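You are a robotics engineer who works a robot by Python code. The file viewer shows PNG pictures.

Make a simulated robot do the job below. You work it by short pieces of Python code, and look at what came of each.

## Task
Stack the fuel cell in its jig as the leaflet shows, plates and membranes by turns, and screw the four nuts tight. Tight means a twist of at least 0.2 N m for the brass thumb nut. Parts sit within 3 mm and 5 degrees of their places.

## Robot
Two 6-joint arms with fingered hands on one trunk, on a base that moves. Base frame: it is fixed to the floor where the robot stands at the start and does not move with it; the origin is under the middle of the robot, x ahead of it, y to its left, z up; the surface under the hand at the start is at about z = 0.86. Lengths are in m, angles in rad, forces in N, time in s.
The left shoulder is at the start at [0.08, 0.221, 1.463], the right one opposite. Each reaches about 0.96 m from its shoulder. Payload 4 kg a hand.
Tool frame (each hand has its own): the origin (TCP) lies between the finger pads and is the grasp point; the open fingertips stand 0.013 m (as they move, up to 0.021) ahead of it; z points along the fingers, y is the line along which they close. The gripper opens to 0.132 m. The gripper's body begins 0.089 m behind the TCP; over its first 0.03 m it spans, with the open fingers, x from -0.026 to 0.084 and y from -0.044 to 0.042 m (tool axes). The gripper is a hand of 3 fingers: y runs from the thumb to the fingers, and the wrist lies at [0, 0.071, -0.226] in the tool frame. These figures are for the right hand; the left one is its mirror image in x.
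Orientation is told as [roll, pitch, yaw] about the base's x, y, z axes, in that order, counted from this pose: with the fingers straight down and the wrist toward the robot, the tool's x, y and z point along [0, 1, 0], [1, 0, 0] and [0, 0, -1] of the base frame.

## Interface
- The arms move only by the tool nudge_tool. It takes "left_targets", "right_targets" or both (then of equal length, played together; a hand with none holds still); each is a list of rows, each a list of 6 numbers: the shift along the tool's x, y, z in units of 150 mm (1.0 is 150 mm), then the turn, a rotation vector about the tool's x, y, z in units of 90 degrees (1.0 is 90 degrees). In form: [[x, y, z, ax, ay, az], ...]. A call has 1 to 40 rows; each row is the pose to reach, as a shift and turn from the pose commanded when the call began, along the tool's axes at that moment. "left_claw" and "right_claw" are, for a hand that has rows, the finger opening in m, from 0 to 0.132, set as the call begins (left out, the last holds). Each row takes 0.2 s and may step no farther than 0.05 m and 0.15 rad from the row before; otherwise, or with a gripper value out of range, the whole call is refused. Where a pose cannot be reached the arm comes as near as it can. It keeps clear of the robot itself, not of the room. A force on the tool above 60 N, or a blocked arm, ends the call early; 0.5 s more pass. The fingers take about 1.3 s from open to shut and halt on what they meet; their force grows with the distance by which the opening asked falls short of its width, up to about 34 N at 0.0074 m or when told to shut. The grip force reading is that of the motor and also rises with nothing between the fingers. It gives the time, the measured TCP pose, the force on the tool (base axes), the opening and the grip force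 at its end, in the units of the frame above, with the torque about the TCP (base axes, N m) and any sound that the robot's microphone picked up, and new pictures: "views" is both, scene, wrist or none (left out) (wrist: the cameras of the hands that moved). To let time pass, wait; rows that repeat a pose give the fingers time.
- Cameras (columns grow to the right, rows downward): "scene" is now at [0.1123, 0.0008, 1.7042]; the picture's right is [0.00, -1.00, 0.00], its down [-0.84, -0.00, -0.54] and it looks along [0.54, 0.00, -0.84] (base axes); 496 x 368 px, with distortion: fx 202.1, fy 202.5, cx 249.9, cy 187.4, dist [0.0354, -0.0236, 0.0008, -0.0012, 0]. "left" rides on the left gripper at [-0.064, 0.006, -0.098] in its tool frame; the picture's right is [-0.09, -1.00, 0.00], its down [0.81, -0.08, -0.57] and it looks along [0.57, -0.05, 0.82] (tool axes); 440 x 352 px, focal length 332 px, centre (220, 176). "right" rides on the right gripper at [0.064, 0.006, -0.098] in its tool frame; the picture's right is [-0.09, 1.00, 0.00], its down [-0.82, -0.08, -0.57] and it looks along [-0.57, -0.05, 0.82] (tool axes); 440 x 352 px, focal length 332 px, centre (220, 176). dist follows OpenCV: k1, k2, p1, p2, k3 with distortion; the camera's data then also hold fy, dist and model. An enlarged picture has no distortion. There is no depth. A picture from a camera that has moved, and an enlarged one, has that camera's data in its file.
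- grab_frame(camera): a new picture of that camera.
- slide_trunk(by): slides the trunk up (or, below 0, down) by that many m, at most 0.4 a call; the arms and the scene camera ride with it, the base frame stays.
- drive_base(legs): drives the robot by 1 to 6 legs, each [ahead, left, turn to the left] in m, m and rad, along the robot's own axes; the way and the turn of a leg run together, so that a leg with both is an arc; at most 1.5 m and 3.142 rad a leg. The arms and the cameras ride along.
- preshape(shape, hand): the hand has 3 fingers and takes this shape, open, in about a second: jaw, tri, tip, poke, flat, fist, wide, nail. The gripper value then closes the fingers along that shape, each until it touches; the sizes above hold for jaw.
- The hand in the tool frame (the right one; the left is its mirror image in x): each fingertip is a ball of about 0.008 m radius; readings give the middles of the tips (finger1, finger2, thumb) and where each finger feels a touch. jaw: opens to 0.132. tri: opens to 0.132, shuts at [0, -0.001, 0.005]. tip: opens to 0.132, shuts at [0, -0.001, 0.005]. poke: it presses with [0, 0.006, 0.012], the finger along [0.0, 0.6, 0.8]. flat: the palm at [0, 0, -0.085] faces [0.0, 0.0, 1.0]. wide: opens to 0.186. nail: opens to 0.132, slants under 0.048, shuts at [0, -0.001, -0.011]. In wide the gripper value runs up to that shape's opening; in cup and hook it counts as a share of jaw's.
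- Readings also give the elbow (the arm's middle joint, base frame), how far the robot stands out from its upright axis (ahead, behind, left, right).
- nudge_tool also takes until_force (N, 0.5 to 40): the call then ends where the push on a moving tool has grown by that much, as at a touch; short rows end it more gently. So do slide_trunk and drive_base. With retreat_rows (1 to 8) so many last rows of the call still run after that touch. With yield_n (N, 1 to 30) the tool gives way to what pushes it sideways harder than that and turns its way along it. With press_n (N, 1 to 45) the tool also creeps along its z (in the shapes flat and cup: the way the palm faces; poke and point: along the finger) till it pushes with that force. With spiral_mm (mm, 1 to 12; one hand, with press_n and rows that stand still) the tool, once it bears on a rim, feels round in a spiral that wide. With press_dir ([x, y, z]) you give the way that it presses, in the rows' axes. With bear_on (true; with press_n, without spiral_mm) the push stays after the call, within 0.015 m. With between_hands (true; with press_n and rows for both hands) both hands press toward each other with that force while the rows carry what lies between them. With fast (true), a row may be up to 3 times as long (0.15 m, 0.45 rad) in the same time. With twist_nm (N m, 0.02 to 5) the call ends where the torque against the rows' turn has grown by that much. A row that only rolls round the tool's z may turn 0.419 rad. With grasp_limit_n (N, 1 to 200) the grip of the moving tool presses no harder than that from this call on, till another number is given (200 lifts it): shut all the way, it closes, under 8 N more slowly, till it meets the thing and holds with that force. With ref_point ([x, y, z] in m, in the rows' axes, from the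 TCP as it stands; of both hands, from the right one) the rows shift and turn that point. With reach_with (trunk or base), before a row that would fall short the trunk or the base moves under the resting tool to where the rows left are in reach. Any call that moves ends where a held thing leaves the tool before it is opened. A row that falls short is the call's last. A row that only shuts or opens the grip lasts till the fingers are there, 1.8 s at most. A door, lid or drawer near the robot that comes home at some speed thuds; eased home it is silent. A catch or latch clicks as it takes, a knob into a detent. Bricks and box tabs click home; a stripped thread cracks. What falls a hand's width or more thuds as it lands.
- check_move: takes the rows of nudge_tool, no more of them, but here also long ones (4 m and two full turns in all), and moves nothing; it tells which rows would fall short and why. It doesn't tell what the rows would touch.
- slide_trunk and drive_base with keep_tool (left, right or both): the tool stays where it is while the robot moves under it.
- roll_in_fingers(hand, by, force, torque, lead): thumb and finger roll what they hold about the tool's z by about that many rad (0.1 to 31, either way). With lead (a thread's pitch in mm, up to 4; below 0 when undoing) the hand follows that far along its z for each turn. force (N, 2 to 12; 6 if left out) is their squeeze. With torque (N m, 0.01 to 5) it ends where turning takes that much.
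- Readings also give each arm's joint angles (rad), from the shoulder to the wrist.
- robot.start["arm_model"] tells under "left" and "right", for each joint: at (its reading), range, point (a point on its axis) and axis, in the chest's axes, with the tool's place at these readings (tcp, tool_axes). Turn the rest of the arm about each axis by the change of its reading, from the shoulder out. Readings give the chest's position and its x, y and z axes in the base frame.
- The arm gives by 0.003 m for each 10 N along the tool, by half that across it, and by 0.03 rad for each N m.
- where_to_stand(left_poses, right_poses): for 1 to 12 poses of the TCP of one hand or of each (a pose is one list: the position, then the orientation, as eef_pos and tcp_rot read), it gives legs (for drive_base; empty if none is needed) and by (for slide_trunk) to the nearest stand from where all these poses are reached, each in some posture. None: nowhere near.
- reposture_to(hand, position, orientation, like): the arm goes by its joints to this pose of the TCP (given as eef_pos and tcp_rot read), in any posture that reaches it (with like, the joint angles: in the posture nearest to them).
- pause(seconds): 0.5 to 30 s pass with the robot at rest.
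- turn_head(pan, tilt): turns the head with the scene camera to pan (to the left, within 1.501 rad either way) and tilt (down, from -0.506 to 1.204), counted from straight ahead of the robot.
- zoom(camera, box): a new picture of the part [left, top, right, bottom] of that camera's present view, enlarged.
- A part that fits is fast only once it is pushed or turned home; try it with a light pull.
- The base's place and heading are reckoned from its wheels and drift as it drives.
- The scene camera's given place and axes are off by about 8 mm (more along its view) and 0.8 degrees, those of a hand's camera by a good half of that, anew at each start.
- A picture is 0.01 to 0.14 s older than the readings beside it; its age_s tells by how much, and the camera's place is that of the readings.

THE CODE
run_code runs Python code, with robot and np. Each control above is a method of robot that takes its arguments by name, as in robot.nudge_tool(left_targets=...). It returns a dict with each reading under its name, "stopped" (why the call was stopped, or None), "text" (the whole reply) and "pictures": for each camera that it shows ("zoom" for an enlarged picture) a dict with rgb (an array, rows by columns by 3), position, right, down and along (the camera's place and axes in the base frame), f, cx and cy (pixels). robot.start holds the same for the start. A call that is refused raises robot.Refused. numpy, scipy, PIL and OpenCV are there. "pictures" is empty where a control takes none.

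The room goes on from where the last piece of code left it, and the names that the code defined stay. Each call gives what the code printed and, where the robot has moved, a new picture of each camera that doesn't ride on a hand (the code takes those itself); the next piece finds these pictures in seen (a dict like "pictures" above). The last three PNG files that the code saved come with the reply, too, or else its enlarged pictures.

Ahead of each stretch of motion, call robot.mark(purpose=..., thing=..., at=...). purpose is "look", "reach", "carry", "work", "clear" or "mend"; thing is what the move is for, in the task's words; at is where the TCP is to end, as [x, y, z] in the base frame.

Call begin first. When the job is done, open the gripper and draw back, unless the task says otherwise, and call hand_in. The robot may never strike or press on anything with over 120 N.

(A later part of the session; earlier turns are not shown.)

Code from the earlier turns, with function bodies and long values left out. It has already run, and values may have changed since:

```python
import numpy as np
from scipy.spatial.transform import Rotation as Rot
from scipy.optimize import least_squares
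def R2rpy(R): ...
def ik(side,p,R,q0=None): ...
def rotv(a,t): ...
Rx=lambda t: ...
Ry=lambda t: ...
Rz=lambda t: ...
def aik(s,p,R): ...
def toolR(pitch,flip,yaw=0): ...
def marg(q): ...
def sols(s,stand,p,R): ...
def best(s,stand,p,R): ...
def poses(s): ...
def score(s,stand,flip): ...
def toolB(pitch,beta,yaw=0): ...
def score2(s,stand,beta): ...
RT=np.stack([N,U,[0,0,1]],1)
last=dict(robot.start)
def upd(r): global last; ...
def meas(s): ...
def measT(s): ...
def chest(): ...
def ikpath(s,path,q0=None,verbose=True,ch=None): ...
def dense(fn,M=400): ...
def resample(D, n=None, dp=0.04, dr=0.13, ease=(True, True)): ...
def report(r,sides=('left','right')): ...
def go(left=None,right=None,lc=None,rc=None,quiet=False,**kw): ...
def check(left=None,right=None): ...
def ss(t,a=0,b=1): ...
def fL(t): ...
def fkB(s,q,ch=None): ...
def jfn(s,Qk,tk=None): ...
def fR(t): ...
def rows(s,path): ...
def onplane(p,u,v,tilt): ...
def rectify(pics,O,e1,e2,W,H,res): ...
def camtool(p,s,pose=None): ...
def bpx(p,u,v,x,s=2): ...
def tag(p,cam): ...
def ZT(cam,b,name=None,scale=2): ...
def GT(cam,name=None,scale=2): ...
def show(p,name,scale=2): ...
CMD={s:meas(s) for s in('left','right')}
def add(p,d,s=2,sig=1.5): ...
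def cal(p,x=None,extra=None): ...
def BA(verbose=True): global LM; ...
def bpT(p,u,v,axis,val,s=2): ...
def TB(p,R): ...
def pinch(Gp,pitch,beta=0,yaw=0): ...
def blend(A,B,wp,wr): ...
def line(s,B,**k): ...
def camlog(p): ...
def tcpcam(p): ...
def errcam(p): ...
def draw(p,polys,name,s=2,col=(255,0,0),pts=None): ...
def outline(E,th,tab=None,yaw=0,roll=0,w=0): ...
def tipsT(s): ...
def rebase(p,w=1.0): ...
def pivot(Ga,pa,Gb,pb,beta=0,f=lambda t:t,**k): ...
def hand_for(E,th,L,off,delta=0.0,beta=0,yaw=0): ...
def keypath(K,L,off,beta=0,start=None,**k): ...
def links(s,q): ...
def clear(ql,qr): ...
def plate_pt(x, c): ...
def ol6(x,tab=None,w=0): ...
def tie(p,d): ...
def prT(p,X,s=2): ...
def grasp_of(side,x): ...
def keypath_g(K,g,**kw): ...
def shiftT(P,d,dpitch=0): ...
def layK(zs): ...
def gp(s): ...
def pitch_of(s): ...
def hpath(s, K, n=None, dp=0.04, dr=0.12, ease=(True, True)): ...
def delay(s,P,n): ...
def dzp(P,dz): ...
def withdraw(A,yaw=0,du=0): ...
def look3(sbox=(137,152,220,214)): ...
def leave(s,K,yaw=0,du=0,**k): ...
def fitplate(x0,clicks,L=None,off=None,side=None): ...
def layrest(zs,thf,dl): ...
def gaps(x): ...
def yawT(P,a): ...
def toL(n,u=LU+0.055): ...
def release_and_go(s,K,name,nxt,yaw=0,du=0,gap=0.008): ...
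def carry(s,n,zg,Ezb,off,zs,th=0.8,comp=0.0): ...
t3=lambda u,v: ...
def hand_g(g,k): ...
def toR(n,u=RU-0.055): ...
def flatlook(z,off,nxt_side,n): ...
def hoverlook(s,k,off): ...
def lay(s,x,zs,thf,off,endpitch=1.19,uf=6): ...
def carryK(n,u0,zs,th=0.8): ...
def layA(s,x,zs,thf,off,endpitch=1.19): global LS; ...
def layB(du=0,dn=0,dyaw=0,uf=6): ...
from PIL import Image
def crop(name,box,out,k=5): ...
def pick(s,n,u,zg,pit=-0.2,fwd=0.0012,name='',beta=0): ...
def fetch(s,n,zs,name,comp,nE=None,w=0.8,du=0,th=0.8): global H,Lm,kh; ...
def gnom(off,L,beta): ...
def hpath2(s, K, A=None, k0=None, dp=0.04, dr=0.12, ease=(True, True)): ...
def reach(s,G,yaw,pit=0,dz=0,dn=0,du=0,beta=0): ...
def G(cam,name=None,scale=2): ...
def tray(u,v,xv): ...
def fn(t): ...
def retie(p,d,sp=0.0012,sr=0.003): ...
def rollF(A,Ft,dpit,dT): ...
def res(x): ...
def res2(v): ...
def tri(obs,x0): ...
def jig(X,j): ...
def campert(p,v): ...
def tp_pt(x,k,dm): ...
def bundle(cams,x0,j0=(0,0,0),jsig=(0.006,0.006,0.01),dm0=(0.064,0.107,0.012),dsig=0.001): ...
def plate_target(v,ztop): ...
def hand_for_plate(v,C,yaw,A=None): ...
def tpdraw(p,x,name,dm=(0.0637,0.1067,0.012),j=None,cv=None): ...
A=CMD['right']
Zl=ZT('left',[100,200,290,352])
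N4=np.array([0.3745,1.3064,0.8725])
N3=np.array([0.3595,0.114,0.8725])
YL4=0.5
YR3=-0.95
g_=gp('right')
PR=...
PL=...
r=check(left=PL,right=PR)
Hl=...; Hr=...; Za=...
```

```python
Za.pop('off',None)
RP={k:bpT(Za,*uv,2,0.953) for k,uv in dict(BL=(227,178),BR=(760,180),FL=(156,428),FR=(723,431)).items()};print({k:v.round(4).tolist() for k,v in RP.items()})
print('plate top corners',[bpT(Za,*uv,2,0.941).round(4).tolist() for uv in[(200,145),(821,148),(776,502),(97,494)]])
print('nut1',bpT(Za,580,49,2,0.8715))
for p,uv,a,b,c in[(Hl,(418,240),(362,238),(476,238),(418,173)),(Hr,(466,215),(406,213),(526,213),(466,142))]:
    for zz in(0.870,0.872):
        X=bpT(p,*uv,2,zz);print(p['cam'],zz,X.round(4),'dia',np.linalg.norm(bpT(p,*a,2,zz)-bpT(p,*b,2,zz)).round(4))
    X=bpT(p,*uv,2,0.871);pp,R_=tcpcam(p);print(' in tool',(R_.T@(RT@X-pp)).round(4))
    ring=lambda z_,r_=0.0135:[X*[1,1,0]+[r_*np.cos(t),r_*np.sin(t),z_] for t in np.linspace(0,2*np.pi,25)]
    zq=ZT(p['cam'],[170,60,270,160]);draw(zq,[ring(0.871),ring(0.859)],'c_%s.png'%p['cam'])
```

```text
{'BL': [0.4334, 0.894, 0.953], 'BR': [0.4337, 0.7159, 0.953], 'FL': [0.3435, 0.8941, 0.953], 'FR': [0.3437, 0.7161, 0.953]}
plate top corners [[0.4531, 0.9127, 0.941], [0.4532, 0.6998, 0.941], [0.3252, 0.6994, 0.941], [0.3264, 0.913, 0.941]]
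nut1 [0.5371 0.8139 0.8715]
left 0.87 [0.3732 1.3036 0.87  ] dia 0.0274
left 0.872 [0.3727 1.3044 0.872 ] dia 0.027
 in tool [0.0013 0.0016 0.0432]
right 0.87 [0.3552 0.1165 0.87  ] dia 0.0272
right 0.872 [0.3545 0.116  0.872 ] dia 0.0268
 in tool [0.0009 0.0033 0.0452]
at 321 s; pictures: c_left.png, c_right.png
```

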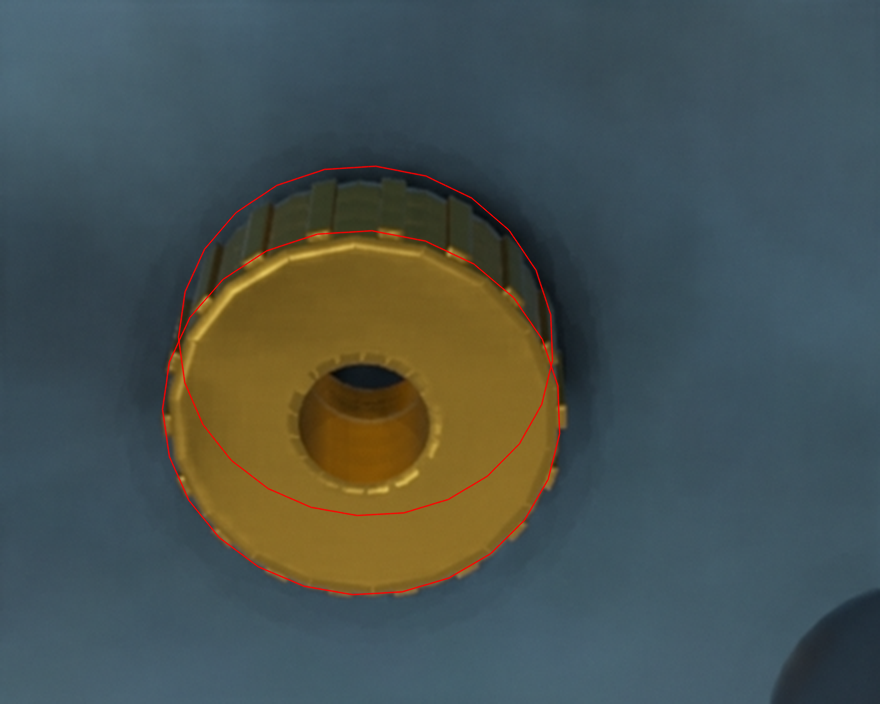

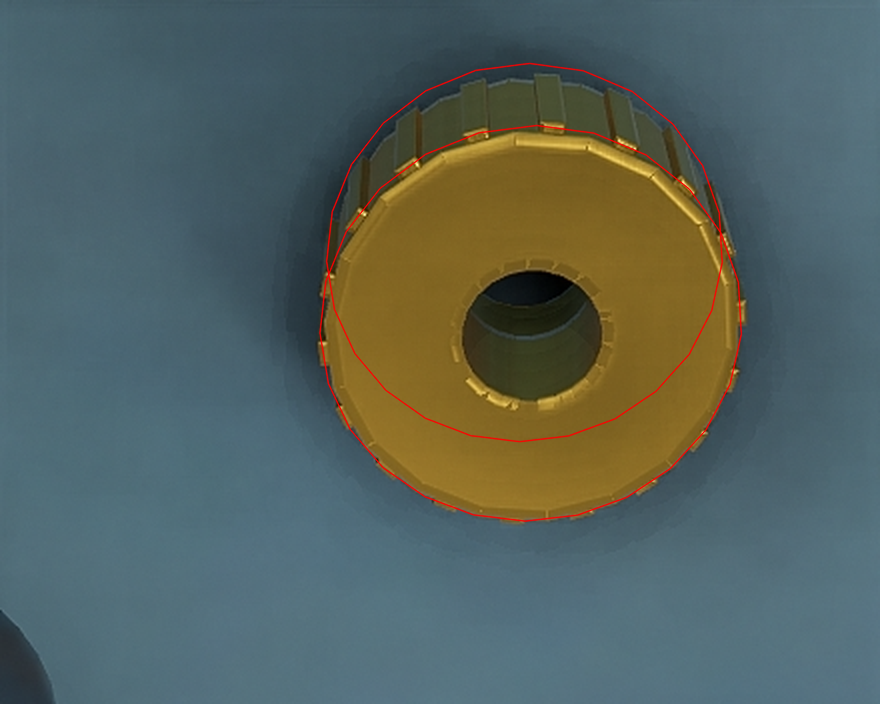

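```python
def tshift(A,d): return (A[0]+A[1]@np.array(d,float),A[1])
AL,AR=CMD['left'],CMD['right']
PL=[tshift(AL,[0.0013*w,0.0002*w,z_]) for w,z_ in[(0.5,0.008),(0.9,0.020),(1,0.031),(1,0.0375)]]
PR=[tshift(AR,[0.0009*w,0.0019*w,z_]) for w,z_ in[(0.5,0.009),(0.9,0.022),(1,0.033),(1,0.0395)]]
go(left=PL,right=PR,lc=0.036,rc=0.036)
r=go(left=[CMD['left']]*6,right=[CMD['right']]*6,press_n=2);print(r['text'][:1500])
Hl=GT('left');Hr=GT('right');errcam(Hl);errcam(Hr);show(Hl,'z1.png');show(Hr,'z2.png')
```

```text
left T [0.3743 1.3061 0.8757] err mm [-0.2  1.2 -3.3] rot [0.001 0.003 0.003] gap 0.036 grip 0.0 F [ 0.4  0.5 -0.3] q [ 1.02  0.68  0.    0.9   0.4  -0.98  2.49]
right T [0.3566 0.1135 0.8776] err mm [-0.7 -1.9  0.6] rot [-0.     0.004  0.002] gap 0.0363 grip 0.1 F [-0.8  0.5  0.1] q [ 0.42 -0.09  0.    1.98 -0.35 -1.28 -2.61]
clock: 322.2 | left joints allow a turn about the tool's z of: [0.698, -0.349] | right joints allow a turn about the tool's z of: [1.222, -0.349]
left T [0.3739 1.305  0.8749] err mm [0. 0. 0.] rot [0. 0. 0.] gap 0.0359 grip 0.0 F [0.2 0.4 2.8] q [ 1.02  0.68  0.    0.89  0.4  -0.98  2.49]
right T [0.3566 0.1129 0.8744] err mm [0. 0. 0.] rot [0. 0. 0.] gap 0.0362 grip 0.0 F [ 0.6 -0.5  2.8] q [ 0.42 -0.09  0.    1.97 -0.35 -1.28 -2.61]
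clock: 323.5 | left_mean force: [0.13, -0.06, 1.46] | left_touch: [-, -, [0.0012, -0.0284, 0.0141]] | right_mean force: [0.32, 0.07, 0.91] | right_touch: [[0.0101, 0.0253, 0.0138], [-0.0124, 0.0252, 0.0139], [0.0, -0.0293, 0.0139]] | left joints allow a turn about the tool's z of: [0.698, -0.349] | right joints allow a turn about the tool's z of: [1.222, -0.349]
clock: 323.5
left_eef_pos: [1.2486, 0.5327, 0.8749]
left_tcp_rot: [-0.002, 0.002, 2.755]
left_ft_force: [0.4, 0.1, 2.8]
left_mean force: [0.13, -0.06, 1.46]
left_moment: [-0.01, -0.05, 0.0]
left_finger_gap: 0.0359
left_grip_force: 0.0
left_shape: tip
left_fingertips: [[-0.0119, 0.0264, 0.0055], [0.0126, 0.0269, 0.0052], [-0.0003, -0.0272, 0.0046]]
left_touch: [-, -, [0.0012, -0.0284, 0.0141]]
left_joint angles: [1.025, 0.681, 0.0, 0.888, 0.401, -0.976, 2.489]
left_elbow: [0.846, 0.5105, 1.138]
right_eef_pos: [0.3125, -0.2056, 0.8744]
right_tcp_rot: [0.002, 0.004, 1.306]
right_ft_force: [0.0, -0.8, 2.8]
right_mean force: [0.32, 0.07, 0.91]
right_moment: [-0.02, 0.01, -0.01]
right_finger_gap: 0.0362
right_grip_force: 0.0
right_shape: tip
right_fingertips: [[0.012, 0.0256, 0.0054], [-0.0121, 0.0253, 0.0045], [0.0002, -0.0276, 0.0036]]
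right_touch: [[0.0101, 0.0253, 0.0138], [-0.0124, 0.0252, 0.0139], [0.0, -0.0293, 0.0139]]
right_joint angles: [0.415, -0.089, 0.0, 1.972, -0.351, -1.276, -2.608]
right_elbow: [0.2385, 0.1885, 1.0293]
left joints allow a turn about the tool's z of: [0.698, -0.349]
right joints allow a turn about the tool's z of: [1.222, -0.349]
trunk travel left (down, up): [-0.66, 0.18]
robot x, y, heading: [0.3589, 0.399, -0.886]
stands out: [0.524, 0.29, 0.855, 0.477]
chest position: [0.3628, 0.3953, 1.4084]
chest axes: [[0.6347, -0.7727, -0.0015], [0.7727, 0.6347, -0.001], [0.0018, -0.0005, 1.0]]
head pan, tilt: [0.002, 0.997]
left cam-derived err mm [2.5 1.1 0.1] [0.0005 0.0006 0.0025]
right cam-derived err mm [0.2 1.7 0.3] [ 0.0039  0.0015 -0.0013]
at 324 s; pictures: scene, z1.png, z2.png
```

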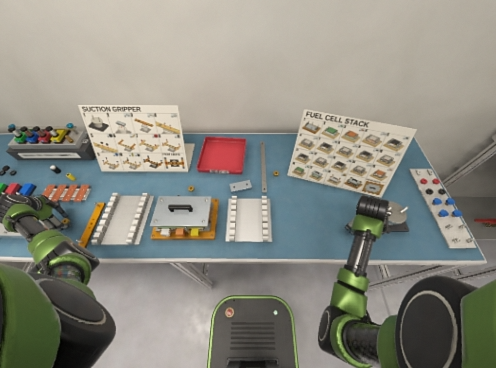

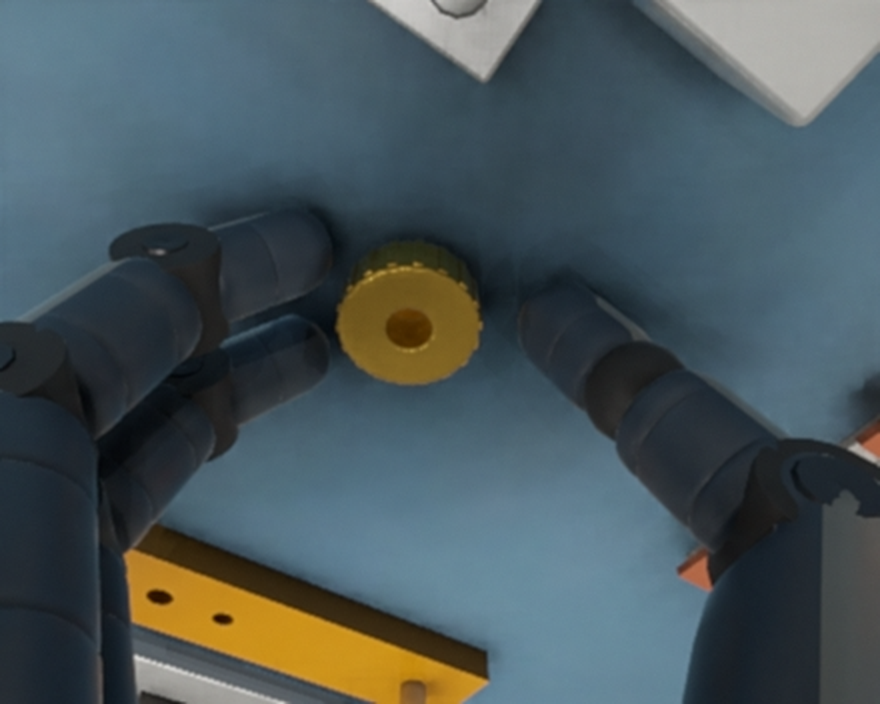

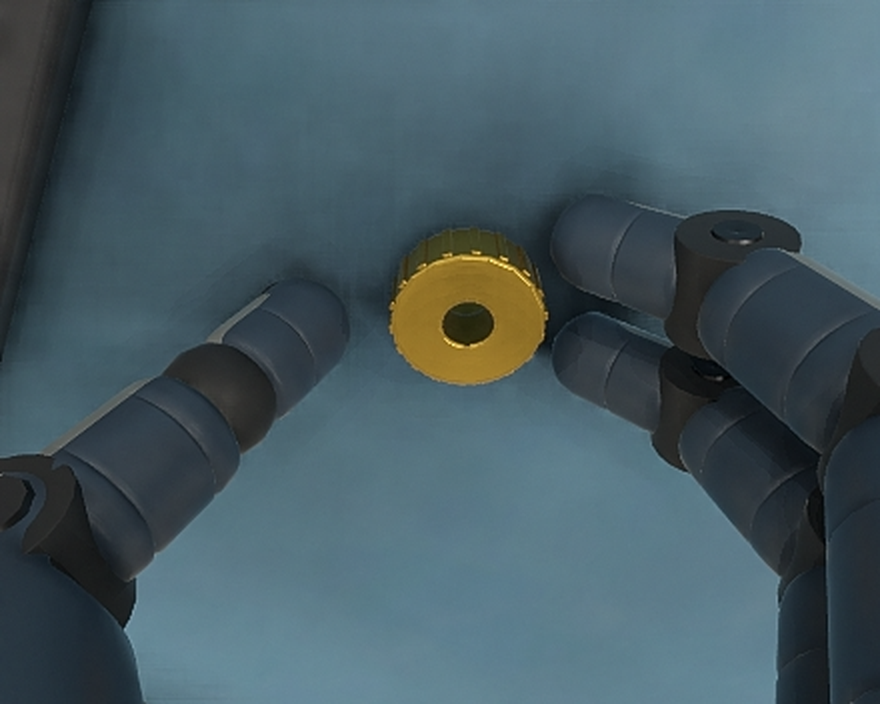

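```python
robot.mark(purpose='carry',thing='brass thumb nut',at=list(RT@(RP['BL']+[0,0,0.012])))
r=go(left=[CMD['left']],right=[CMD['right']],lc=0.0,rc=0.0,grasp_limit_n=9);print(last['left_fingertips'],last['right_fingertips'])
Hl=GT('left');Hr=GT('right');show(Hl,'z1.png');show(Hr,'z2.png')
```

```text
left T [0.3762 1.3061 0.8755] err mm [2.2 1.2 0.6] rot [ 0.    -0.001 -0.   ] gap 0.0204 grip 0.2 F [0.4 1.1 2. ] q [ 1.02  0.68  0.    0.89  0.4  -0.97  2.49]
right T [0.3584 0.1146 0.8747] err mm [1.7 1.7 0.3] rot [ 0.001 -0.001 -0.001] gap 0.0219 grip 0.2 F [ 0.6 -1.6  2.9] q [ 0.42 -0.09  0.    1.97 -0.35 -1.27 -2.61]
clock: 324.3 | left_mean force: [0.94, -0.42, 3.09] | left_touch: [-, -, [0.0008, -0.0208, 0.0139]] | right_mean force: [-0.06, -1.05, 3.15] | right_touch: [-, -, [-0.0011, -0.0228, 0.0152]] | left joints allow a turn about the tool's z of: [0.698, -0.349] | right joints allow a turn about the tool's z of: [1.222, -0.349]
[[-0.012, 0.0171, 0.0053], [0.012, 0.0194, 0.004], [-0.0003, -0.0194, 0.0036]] [[0.012, 0.0188, 0.0043], [-0.0117, 0.019, 0.0046], [0.0001, -0.021, 0.0046]]
at 324 s; pictures: scene, z1.png, z2.png
```

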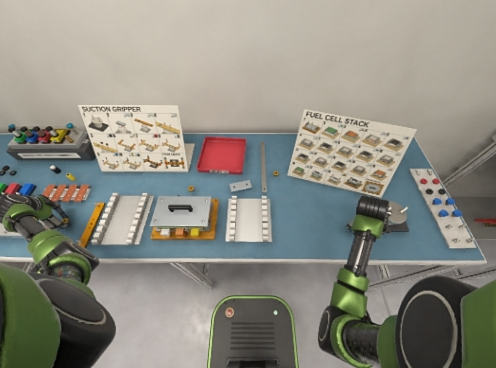

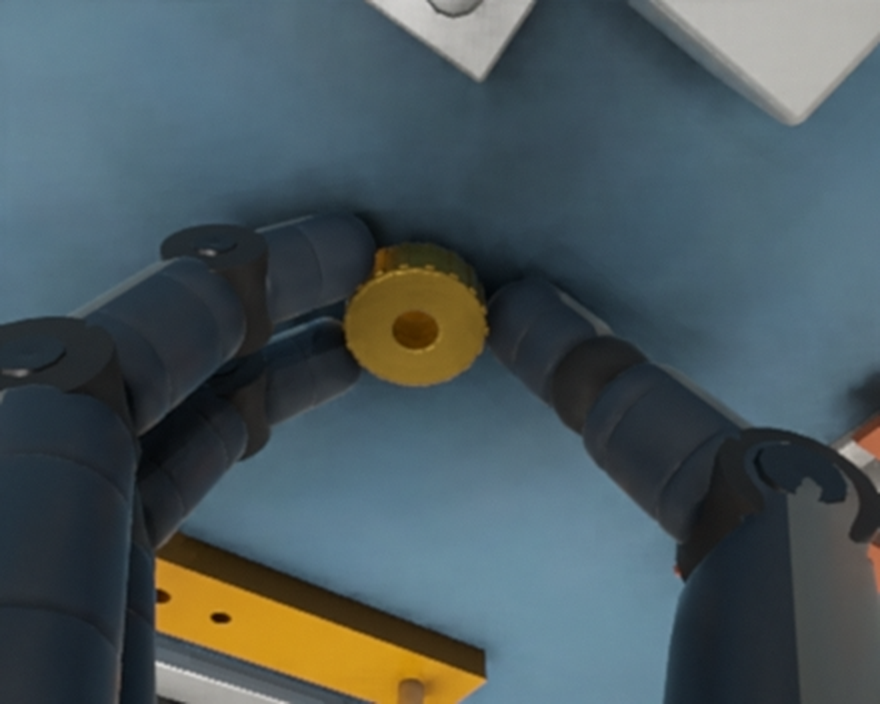

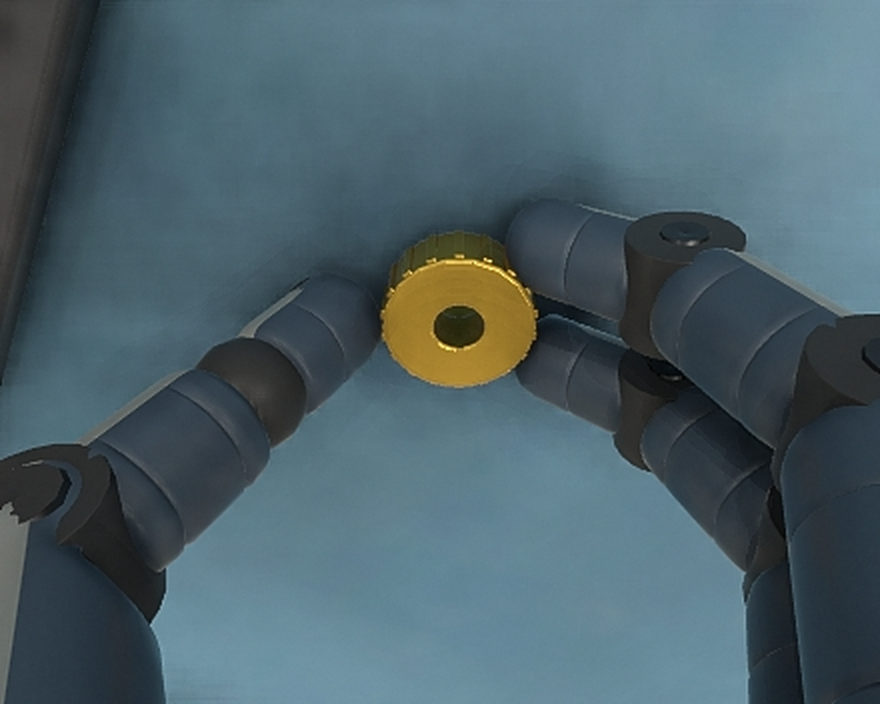

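```python
r=upd(robot.pause(seconds=0.5));report(r,['left','right']);print(last['left_fingertips'],last['right_fingertips'])
Hl=GT('left');Hr=GT('right');show(Hl,'z1.png');show(Hr,'z2.png')
```

```text
left T [0.3747 1.3074 0.874 ] err mm [ 0.8  2.4 -0.9] rot [-0.001  0.002 -0.   ] gap 0.0171 grip 9.2 F [-0.5 -0.1  2.5] q [ 1.02  0.68  0.    0.89  0.4  -0.98  2.49]
right T [0.3587 0.1145 0.8744] err mm [2.1 1.6 0. ] rot [ 0.001 -0.001 -0.003] gap 0.0179 grip 9.4 F [ 1.3 -1.4  2.6] q [ 0.42 -0.09  0.    1.97 -0.35 -1.27 -2.61]
clock: 325.0 | left_mean force: [0.19, -0.41, 3.03] | left_touch: [[-0.0086, 0.0125, 0.0084], [0.0081, 0.0131, 0.0046], [0.0009, -0.0113, 0.005]] | right_mean force: [-1.26, -2.8, 4.63] | right_touch: [[0.0075, 0.01, 0.0055], [-0.0073, 0.0111, 0.0053], [-0.0011, -0.015, 0.0085]]
[[-0.0112, 0.0155, 0.005], [0.0123, 0.0173, 0.0057], [0.0001, -0.0166, 0.0037]] [[0.0117, 0.0151, 0.0055], [-0.0121, 0.0156, 0.0046], [0.0002, -0.0186, 0.0035]]
at 325 s; pictures: scene, z1.png, z2.png
```

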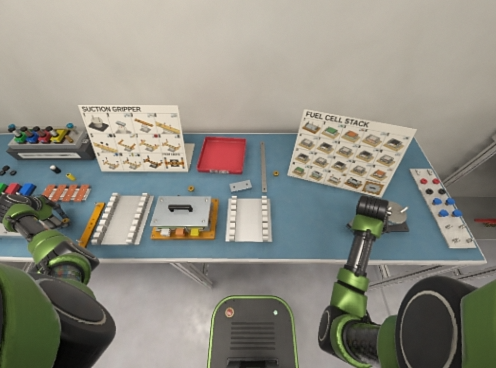

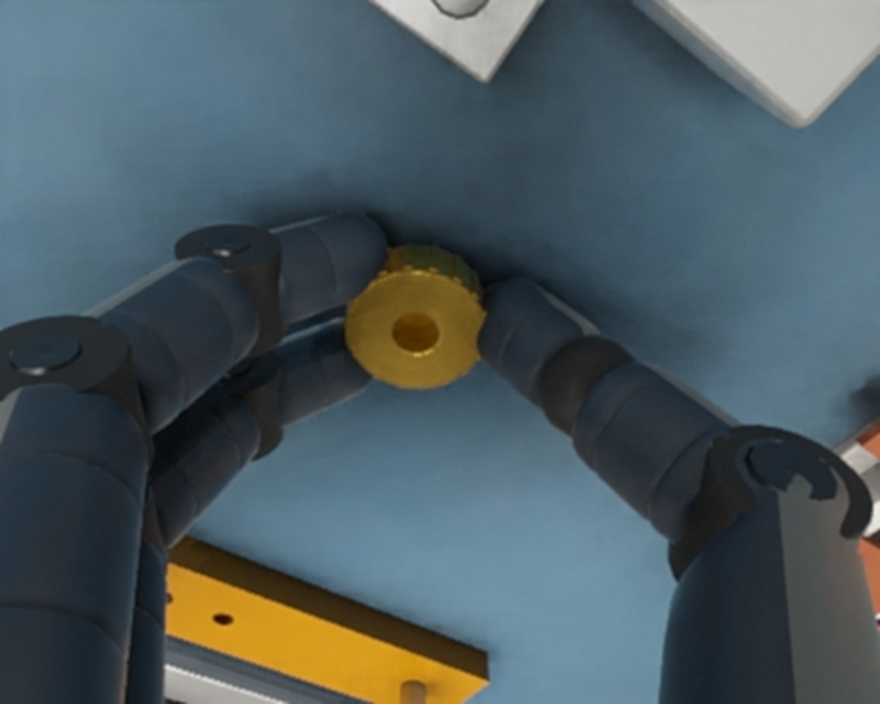

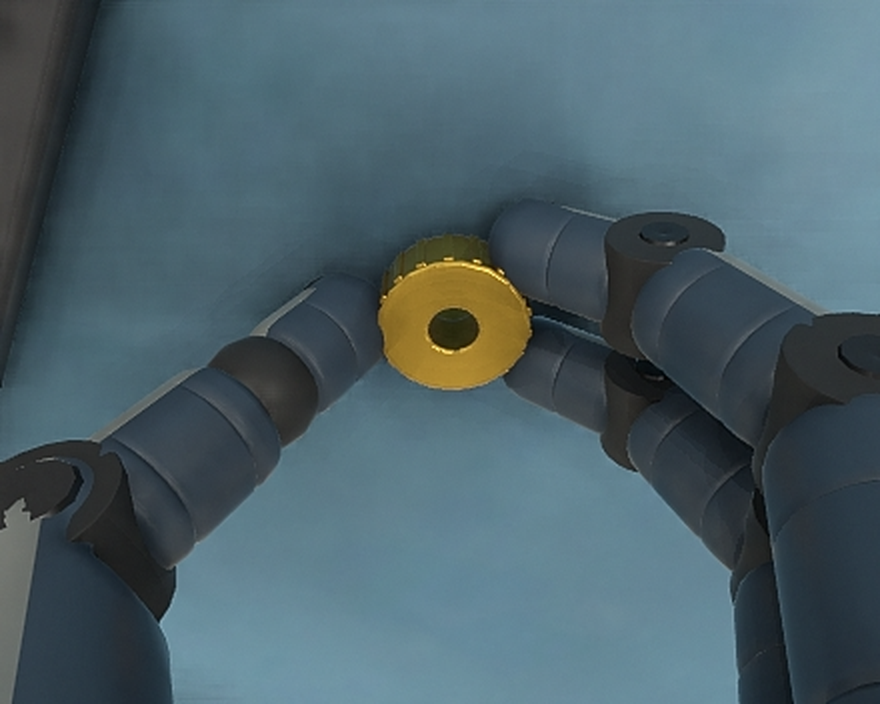

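```python
YBL=-0.12;YFR=0.05
gl,gr=gp('left'),gp('right')
PL=hpath2('left',[[gl[0],gl[1],0.89,0,0,YL4],[0.38,1.285,0.94,0,0,0.47],[0.40,1.15,1.0,0,0,0.3],[0.425,0.97,1.015,0,0,0.0],[*RP['BL'][:2],1.0,0,0,YBL]],k0=[*gl,0,0,YL4],dp=0.027)
PR=hpath2('right',[[gr[0],gr[1],0.89,0,0,YR3],[0.357,0.14,0.94,0,0,-0.92],[0.355,0.33,1.0,0,0,-0.58],[0.347,0.62,1.015,0,0,-0.08],[*RP['FR'][:2],1.0,0,0,YFR]],k0=[*gr,0,0,YR3],dp=0.036)
QL=ikpath('left',PL);QR=ikpath('right',PR);print(clear(QL[-1],QR[-1]));r=check(left=PL,right=PR)
if 'short' not in r['text']:
    go(left=PL,right=PR);print(last['left_fingertips'],last['right_fingertips'])
    Hl=GT('left');Hr=GT('right');errcam(Hl);errcam(Hr)
    draw(Hl,[],'z1.png',pts=list(RP.values()));draw(Hr,[],'z2.png',pts=list(RP.values()))
    Za=ZT('scene',[142,180,225,242]);draw(Za,[],'z0.png',pts=list(RP.values()))
```

```text
left rows 20 min margins [0.85 1.34 9.   0.51 2.47 0.38 0.25] max step [0.05 0.04 0.   0.11 0.02 0.08 0.03] end [ 0.39  0.19  0.    2.06  0.32 -1.6   2.75]
right rows 21 min margins [0.9  1.08 9.   0.23 2.31 0.22 0.36] max step [0.1  0.05 0.   0.09 0.02 0.09 0.02] end [-0.97  0.4   0.    1.74 -0.54 -1.65 -2.4 ]
0.1561479549624331
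every row is in reach
left fingertips at the last pose, as now bent (base frame): [[0.97, 0.248, 0.999], [0.949, 0.237, 0.999], [0.977, 0.214, 1.0]]
right fingertips at the last pose, as now bent (base frame): [[0.756, 0.188, 0.998], [0.774, 0.204, 0.998], [0.788, 0.17, 0.999]]
left T [0.4339 0.8951 1.0051] err mm [0.9 1.  0.6] rot [-0.005  0.005 -0.003] gap 0.0164 grip 9.0 F [ 0.3  0.1 -0.7] q [ 0.39  0.18  0.    2.07  0.33 -1.62  2.74]
right T [0.3453 0.7179 1.0042] err mm [ 2.1  1.8 -0.3] rot [ 0.001  0.    -0.002] gap 0.0168 grip 9.3 F [ 0.2 -0.  -0.2] q [-0.97  0.39  0.    1.75 -0.54 -1.66 -2.4 ]
clock: 329.8 | left_touch: [[-0.0082, 0.0109, 0.0053], [0.0075, 0.0135, 0.005], [0.0011, -0.0104, 0.0045]] | right_touch: [[0.0078, 0.0094, 0.0053], [-0.0076, 0.0121, 0.0046], [-0.0007, -0.0114, 0.0038]] | left joints allow a turn about the tool's z of: [0.873, -0.175] | right joints allow a turn about the tool's z of: [0.698, -0.698]
[[-0.0112, 0.0155, 0.005], [0.0121, 0.0165, 0.0044], [0.0001, -0.0166, 0.0037]] [[0.0117, 0.0151, 0.0055], [-0.0121, 0.0156, 0.0046], [-0.0003, -0.0182, 0.0029]]
left cam-derived err mm [0.6 0.6 0.1] [-0.0062  0.0043 -0.0021]
right cam-derived err mm [1.2 1.  0.3] [ 0.0033  0.0007 -0.0006]
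at 330 s; pictures: scene, z1.png, z2.png, z0.png
```

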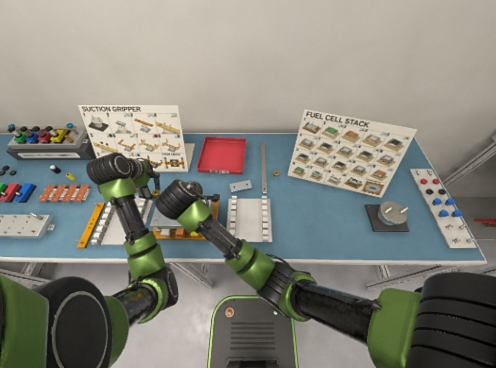

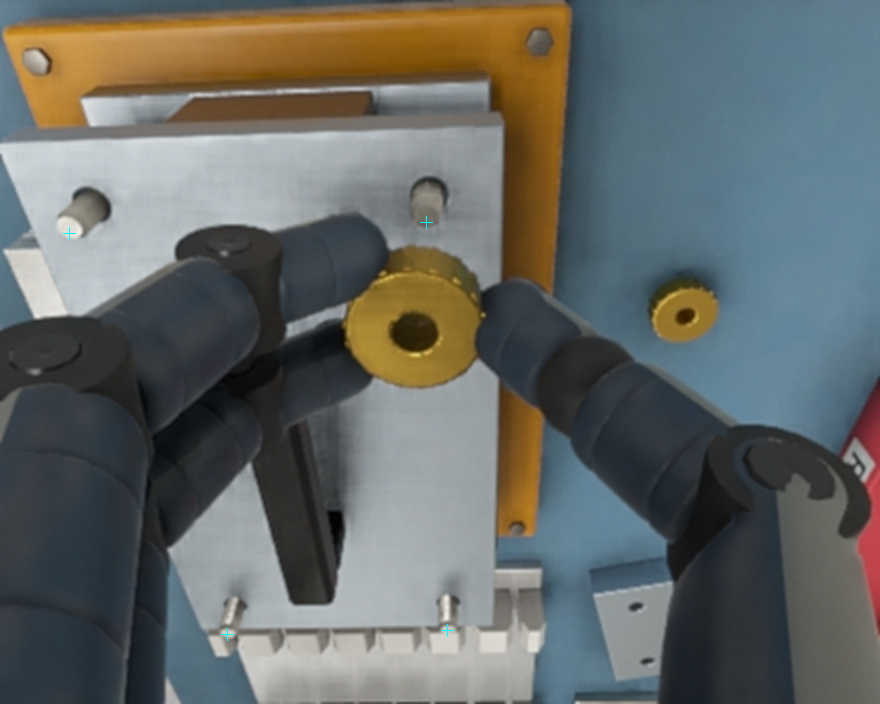

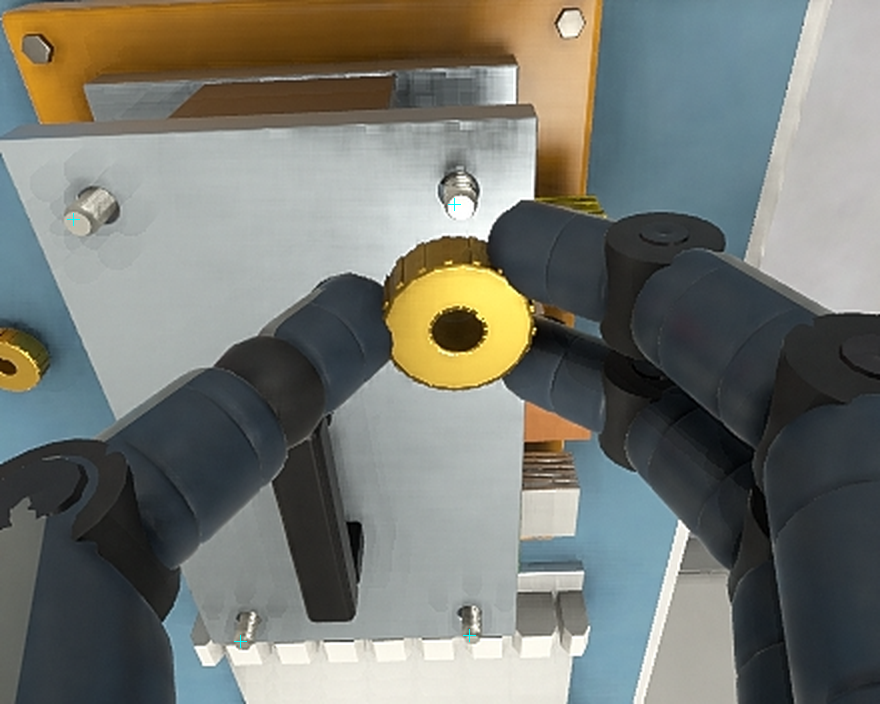

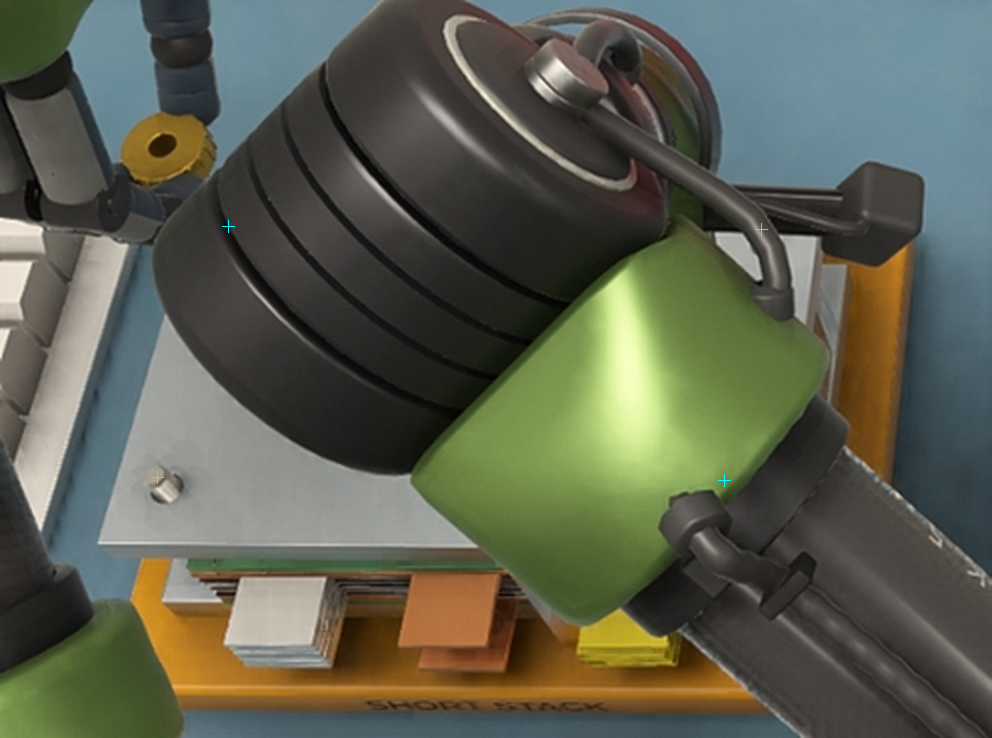

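```python
ZL1=ZT('left',[145,80,295,200]);ZR1=ZT('right',[150,80,300,200]);show(ZL1,'z1.png');show(ZR1,'z2.png')
show(Hl,'hl.png');show(Hr,'hr.png')
def montage(items,out,k=5):
    ims=[]
    for nm,(cx,cy) in items:
        crop(nm,(cx-25,cy-25,cx+25,cy+25),'tmp_.png',k);ims.append(Image.open('tmp_.png').copy())
    w=ims[0].width;n=(len(ims)+1)//2;M=Image.new('RGB',(w*n,w*2))
    for i,im in enumerate(ims): M.paste(im,((i%n)*w,(i//n)*w))
    M.save(out)
montage([('hl.png',(70,225)),('hl.png',(228,630)),('hl.png',(447,625)),('hr.png',(78,222)),('hr.png',(243,638)),('hr.png',(471,632))],'z0.png',6)
show(ZL1,'z1.png');show(ZR1,'z2.png')
```

```text
at 330 s; pictures: z0.png, z1.png, z2.png
```

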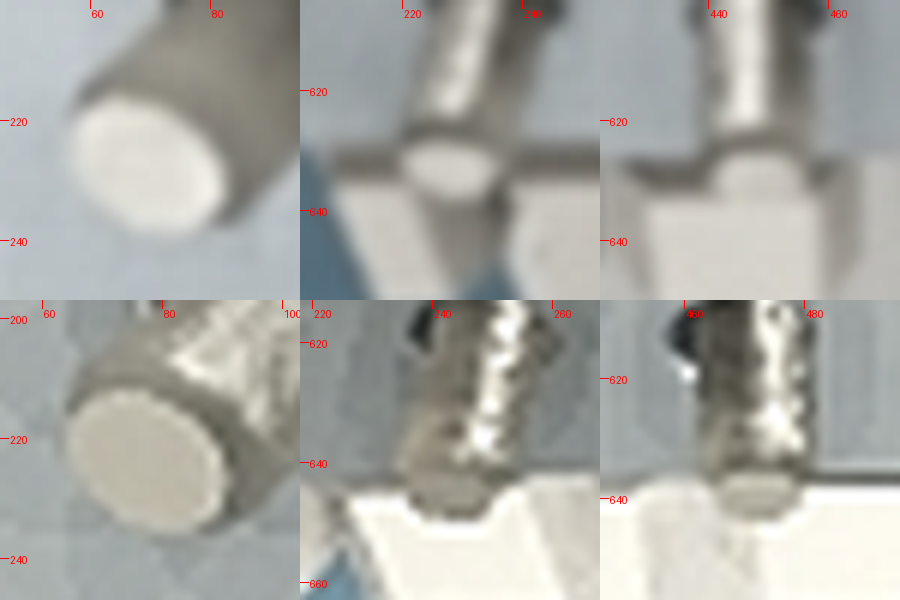

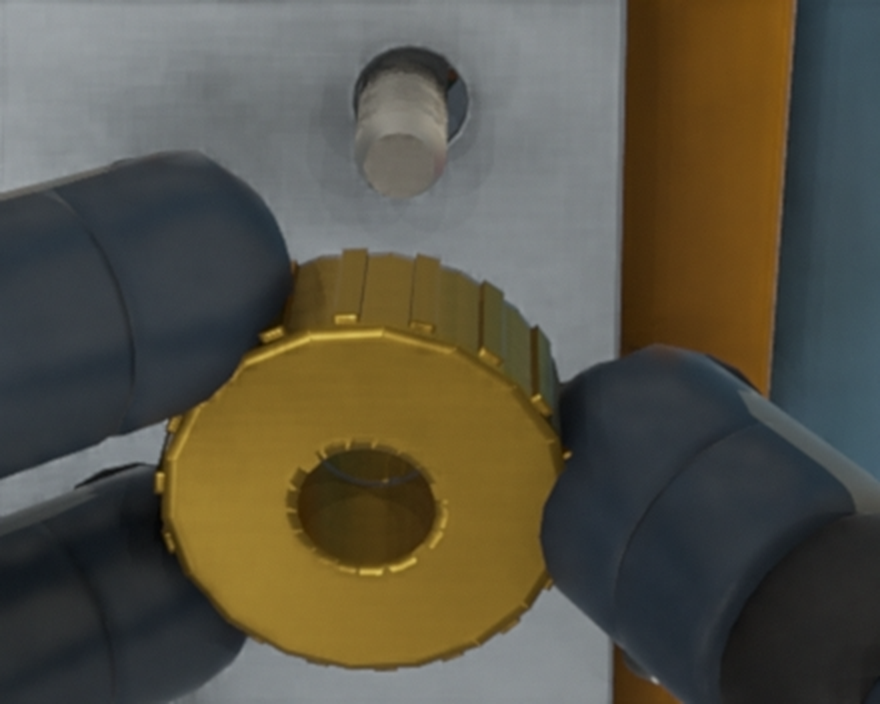

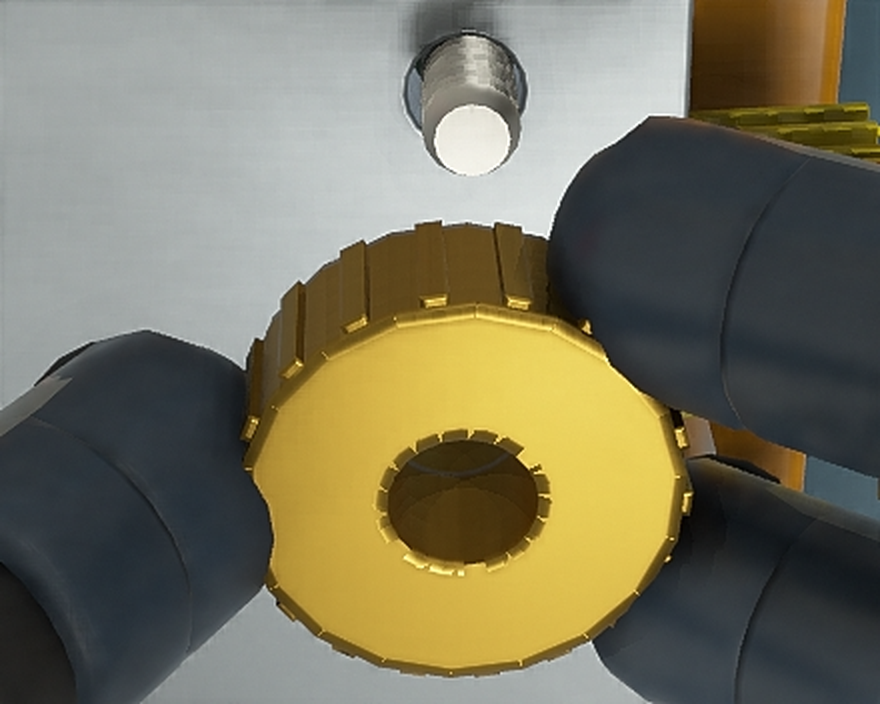

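```python
def rodfix(p_list,obs,sp=0.002,sr=0.004):
    # one pose correction for pictures of the same camera; rods as an exact 0.09 x 0.18 rectangle
    def fr(v): return np.concatenate([(prT(campert(p_list[i],v),RR[k])-uv)/px for i,k,uv,px in obs]+[v[:3]/sp,v[3:]/sr])
    so=least_squares(fr,np.zeros(6),x_scale=0.001);print(' cam shift',(so.x[:3]*1000).round(1),so.x[3:].round(4),'res',(so.fun[:-6]*np.repeat([o[3] for o in obs],2)).round(1));return so.x
Cc=np.mean(list(RP.values()),0);RR={k:Cc+np.array([0.045*(1 if k[0]=='B' else -1),0.09*(1 if k[1]=='L' else -1),0]) for k in RP};print(Cc)
def nutfit(p,hole,ridges,rim,NR=20,sgn=1,ztop=0.0038):
    pp,R_=tcpcam(p)
    def W(v,r_,a,z_):
        Rn=Rot.from_rotvec([v[3],v[4],0]).as_matrix();return RT.T@(pp+R_@(v[:3]+Rn@np.array([r_*np.cos(a),r_*np.sin(a),z_])))
    def fr(v):
        o=[(prT(p,W(v,0,0,0))-hole)/1.5]
        for i,(t,b) in enumerate(ridges):
            a=v[5]+sgn*i*2*np.pi/NR;o+=[(prT(p,W(v,v[6],a,0.0005))-t)/2,(prT(p,W(v,v[6]+0.0002,a,v[7]))-b)/2]
        ring=np.array([prT(p,W(v,v[8],a,0.0002)) for a in np.linspace(0,2*np.pi,181)]);c=ring.mean(0);ang=np.arctan2(*(ring-c).T[::-1]);rad=np.linalg.norm(ring-c,axis=1);i_=np.argsort(ang)
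        for q in rim: d=np.array(q)-c;o.append([(np.interp(np.arctan2(d[1],d[0]),ang[i_],rad[i_],period=2*np.pi)-np.linalg.norm(d))/2])
        o.append([(v[2]-ztop)/0.0007,(v[6]-0.0134)/0.0005,(v[7]-0.0095)/0.001,(v[8]-0.013)/0.0002,v[3]/0.1,v[4]/0.1]);return np.concatenate(o)
    best=None
    for a0 in np.linspace(-np.pi,np.pi,8,endpoint=False):
        so=least_squares(fr,[0,0,ztop,0,0,a0,0.0134,0.0095,0.013],x_scale=0.001,max_nfev=25)
        if best is None or so.cost<best.cost: best=so
    print(' nut in tool',best.x[:3].round(4),'tilt',best.x[3:5].round(3),'R,h,R0',best.x[6:].round(4),'cost',round(best.cost,1),best.fun.round(1));return best.x
vL=rodfix([Hl,ZL1],[(1,'BL',(403,165),2),(0,'FL',(69.5,227.5),1),(0,'FR',(228,633),1),(0,'BR',(449,629),1)])
vR=rodfix([Hr,ZR1],[(1,'FR',(472,140),2),(0,'BR',(77.5,224),1),(0,'BL',(243,645),1),(0,'FL',(472.5,639.5),1)])
for sg_ in(1,-1):
    nL=nutfit(ZL1,(368,507),[((346,318),(355,250)),((421,327),(428,257)),((489,356),(492,282)),((543,404),(539,328))],[(383,328),(310,333),(460,348),(165,500),(564,470),(380,667),(213,601),(500,632)],sgn=sg_)
    nR=nutfit(ZR1,(463,502),[((290,369),(292,284)),((356,325),(352,243)),((432,302),(429,222)),((517,303),(508,223))],[(400,315),(475,306),(555,322),(684,475),(480,673),(320,632),(252,470),(640,592)],sgn=sg_)
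```

```text
[0.3886 0.805  0.953 ]
 cam shift [-0.1 -0.1  0.3] [-0.0019  0.0008 -0.0007] res [ 0.2 -0.7  0.1  0.3  0.3  0.2 -0.7  0.2]
 cam shift [ 1.5 -2.2 -1.8] [ 0.0044 -0.0007  0.0016] res [-1.  -0.5  0.6 -0.4  0.5  0.8 -0.3  0.2]
 nut in tool [0.0017 0.0011 0.0032] tilt [ 0.044 -0.035] R,h,R0 [0.0139 0.0089 0.0133] cost 33.8 [-1.2  1.9  2.3  0.2  2.9 -0.   0.3 -0.1  0.6  0.5 -1.3 -1.2 -0.3  1.2 -2.7 -4.3  0.8 -1.3 -1.4 -0.3 -1.8  1.4  1.6 -0.7  0.2 -0.4 -0.8  1.  -0.6  1.7  0.4
 -0.4]
 nut in tool [-0.0025  0.0004  0.003 ] tilt [0.031 0.053] R,h,R0 [0.0141 0.0091 0.0134] cost 51.9 [ 1.6  2.1  2.9 -3.6  1.3 -0.4  1.1 -1.4  1.1  0.6  0.5 -0.8 -1.7  0.6 -2.7 -1.6 -3.6 -0.2 -3.  -2.4 -0.6  1.4 -2.   0.1  3.4  0.9 -1.2  1.4 -0.4  2.1  0.3
  0.5]
 nut in tool [-0.002   0.0001  0.0023] tilt [0.068 0.221] R,h,R0 [0.0049 0.033  0.0119] cost 14369.5 [ 12.  -24.   54.1  57.5  58.7  25.5   9.   43.7  15.8  14.1 -35.3  22.6 -24.7  -4.1 -74.2  -4.7 -58.1 -29.9  20.8  15.   20.5 -19.5   5.  -13.4 -20.5 -10.4
  -2.2 -16.9  23.5  -5.4   0.7   2.2]
 nut in tool [-0.0014  0.0004  0.0031] tilt [-0.011  1.933] R,h,R0 [0.0146 0.0073 0.0133] cost 394.5 [ 1.  -8.9  7.1 -7.2 -2.2 -1.9  4.1 -2.2 -0.2  0.9  0.4 -0.  -2.3  1.6 -6.4 -1.5 -4.  -0.  -6.5 -5.9 -3.8  1.4  2.   2.6  1.4  3.9 -1.   2.4 -2.2  1.3 -0.1
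 19.3]
at 330 s; pictures: none, as the robot has not moved
```

```python
nL=nutfit(ZL1,(368,507),[((346,318),(355,250)),((421,327),(428,257)),((489,356),(492,282)),((543,404),(539,328))],[(383,328),(310,333),(460,348),(165,500),(564,470),(380,667),(213,601),(500,632)],NR=18,ztop=0.0008)
nR=nutfit(ZR1,(463,502),[((290,369),(292,284)),((356,325),(352,243)),((432,302),(429,222)),((517,303),(508,223))],[(400,315),(475,306),(555,322),(684,475),(480,673),(320,632),(252,470),(640,592)],NR=18,ztop=0.0008)
NH=0.013
def nutstate(p,v,nv):
    pp,R_=tcpcam(campert(p,v));Rn=Rot.from_rotvec([nv[3],nv[4],0]).as_matrix()
    ax=RT.T@R_@Rn@[0,0,1.];top=RT.T@(pp+R_@nv[:3]);return top+ax*NH,ax
for nm,p,v,nv,k in[('L',ZL1,vL,nL,'BL'),('R',ZR1,vR,nR,'FR')]:
    b,ax=nutstate(p,v,nv);print(nm,'nut bottom - rod tip mm',((b-RR[k])*1000).round(1),'axis',ax.round(3))
```

```text
nut in tool [0.0002 0.0011 0.0011] tilt [0.026 0.014] R,h,R0 [0.0132 0.01   0.0128] cost 6.0 [-0.2  1.  -0.3  0.8 -0.3 -0.9  0.2 -0.2 -0.7 -1.   0.4  0.1 -0.1  0.9 -0.8 -0.2  0.9  1.   0.3  0.5  0.  -0.7  1.   0.1  0.1 -1.   0.4 -0.5  0.5 -0.8  0.3
  0.1]
 nut in tool [-0.0011  0.0004  0.0009] tilt [0.019 0.002] R,h,R0 [0.0133 0.0103 0.0129] cost 9.2 [ 0.7  0.9  0.7  0.3  0.7  1.6 -0.6 -0.3  0.8  0.1  0.9 -0.7 -0.4 -0.9  0.  -0.4 -0.5 -0.5 -0.7 -0.4  0.3 -0.9 -0.8 -0.4  2.4  0.5  0.2 -0.2  0.8 -0.5  0.2
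  0. ]
L nut bottom - rod tip mm [-1.2 -1.  37.9] axis [ 0.019 -0.025 -1.   ]
R nut bottom - rod tip mm [ 2.1  1.4 36.3] axis [ 0.019  0.007 -1.   ]
at 330 s; pictures: none, as the robot has not moved
```

```python
def descend(s,d,h):
    A=CMD[s];return [shiftT(A,[-d[0]*w,-d[1]*w,-h*f_]) for w,f_ in[(0.5,0.18),(0.9,0.48),(1,0.76),(1,0.93),(1,1)]]
bL,_=nutstate(ZL1,vL,nL);bR,_=nutstate(ZR1,vR,nR);dL=bL-RR['BL'];dR=bR-RR['FR']
go(left=descend('left',dL,dL[2]-0.002),right=descend('right',dR,dR[2]-0.002))
zl0,zr0=meas('left')[0][2],meas('right')[0][2]
Hl=GT('left');Hr=GT('right');show(Hl,'z1.png');show(Hr,'z2.png')
r=go(left=[CMD['left']]*7,right=[CMD['right']]*7,press_n=3)
print('sank mm',(zl0-meas('left')[0][2])*1000,(zr0-meas('right')[0][2])*1000,last['left_moment'],last['right_moment'])
Hl=GT('left');Hr=GT('right');show(Hl,'z1.png');show(Hr,'z2.png')
```

```text
left T [0.4335 0.8948 0.9691] err mm [-0.6 -0.3  0.5] rot [-0.005  0.005 -0.003] gap 0.0164 grip 9.2 F [ 1.   0.1 -1.3] q [ 0.39  0.14  0.    2.01  0.33 -1.52  2.71]
right T [0.3439 0.7177 0.9696] err mm [ 2.7  3.1 -0.6] rot [ 0.003  0.    -0.002] gap 0.0158 grip 9.0 F [-0.1 -0.7 -0.5] q [-0.98  0.35  0.    1.7  -0.54 -1.59 -2.35]
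clock: 331.2 | left_touch: [[-0.0083, 0.0114, 0.0042], [0.0075, 0.0131, 0.004], [0.0002, -0.0093, 0.0037]] | right_touch: [[0.0076, 0.0101, 0.0047], [-0.0064, 0.0119, 0.0053], [-0.0002, -0.0116, 0.0045]] | left joints allow a turn about the tool's z of: [1.047, -0.175] | right joints allow a turn about the tool's z of: [0.698, -0.698]
left T [0.4334 0.8968 0.9611] err mm [0. 0. 0.] rot [0. 0. 0.] gap 0.0168 grip 8.9 F [-0.9  0.1 -1. ] q [ 0.39  0.13  0.    2.    0.33 -1.5   2.7 ]
right T [0.3438 0.7173 0.9623] err mm [0. 0. 0.] rot [0. 0. 0.] gap 0.0157 grip 9.5 F [-1.  -0.2 -0.1] q [-0.98  0.35  0.    1.69 -0.54 -1.57 -2.34]
clock: 333.1 | left_mean force: [-0.07, 0.41, -0.55] | left_touch: [[-0.0079, 0.0112, 0.005], [0.0064, 0.0121, 0.0044], [0.0005, -0.0108, 0.0046]] | right_mean force: [-0.55, 0.14, -0.21] | right_touch: [[0.0083, 0.0103, 0.0049], [-0.0069, 0.0121, 0.0041], [-0.0011, -0.0121, 0.0047]] | left joints allow a turn about the tool's z of: [1.047, -0.175] | right joints allow a turn about the tool's z of: [0.698, -0.698]
sank mm 8.000000000000007 7.299999999999973 [0.01, -0.02, -0.02] [0.0, 0.0, 0.0]
at 333 s; pictures: scene, z1.png, z2.png
```

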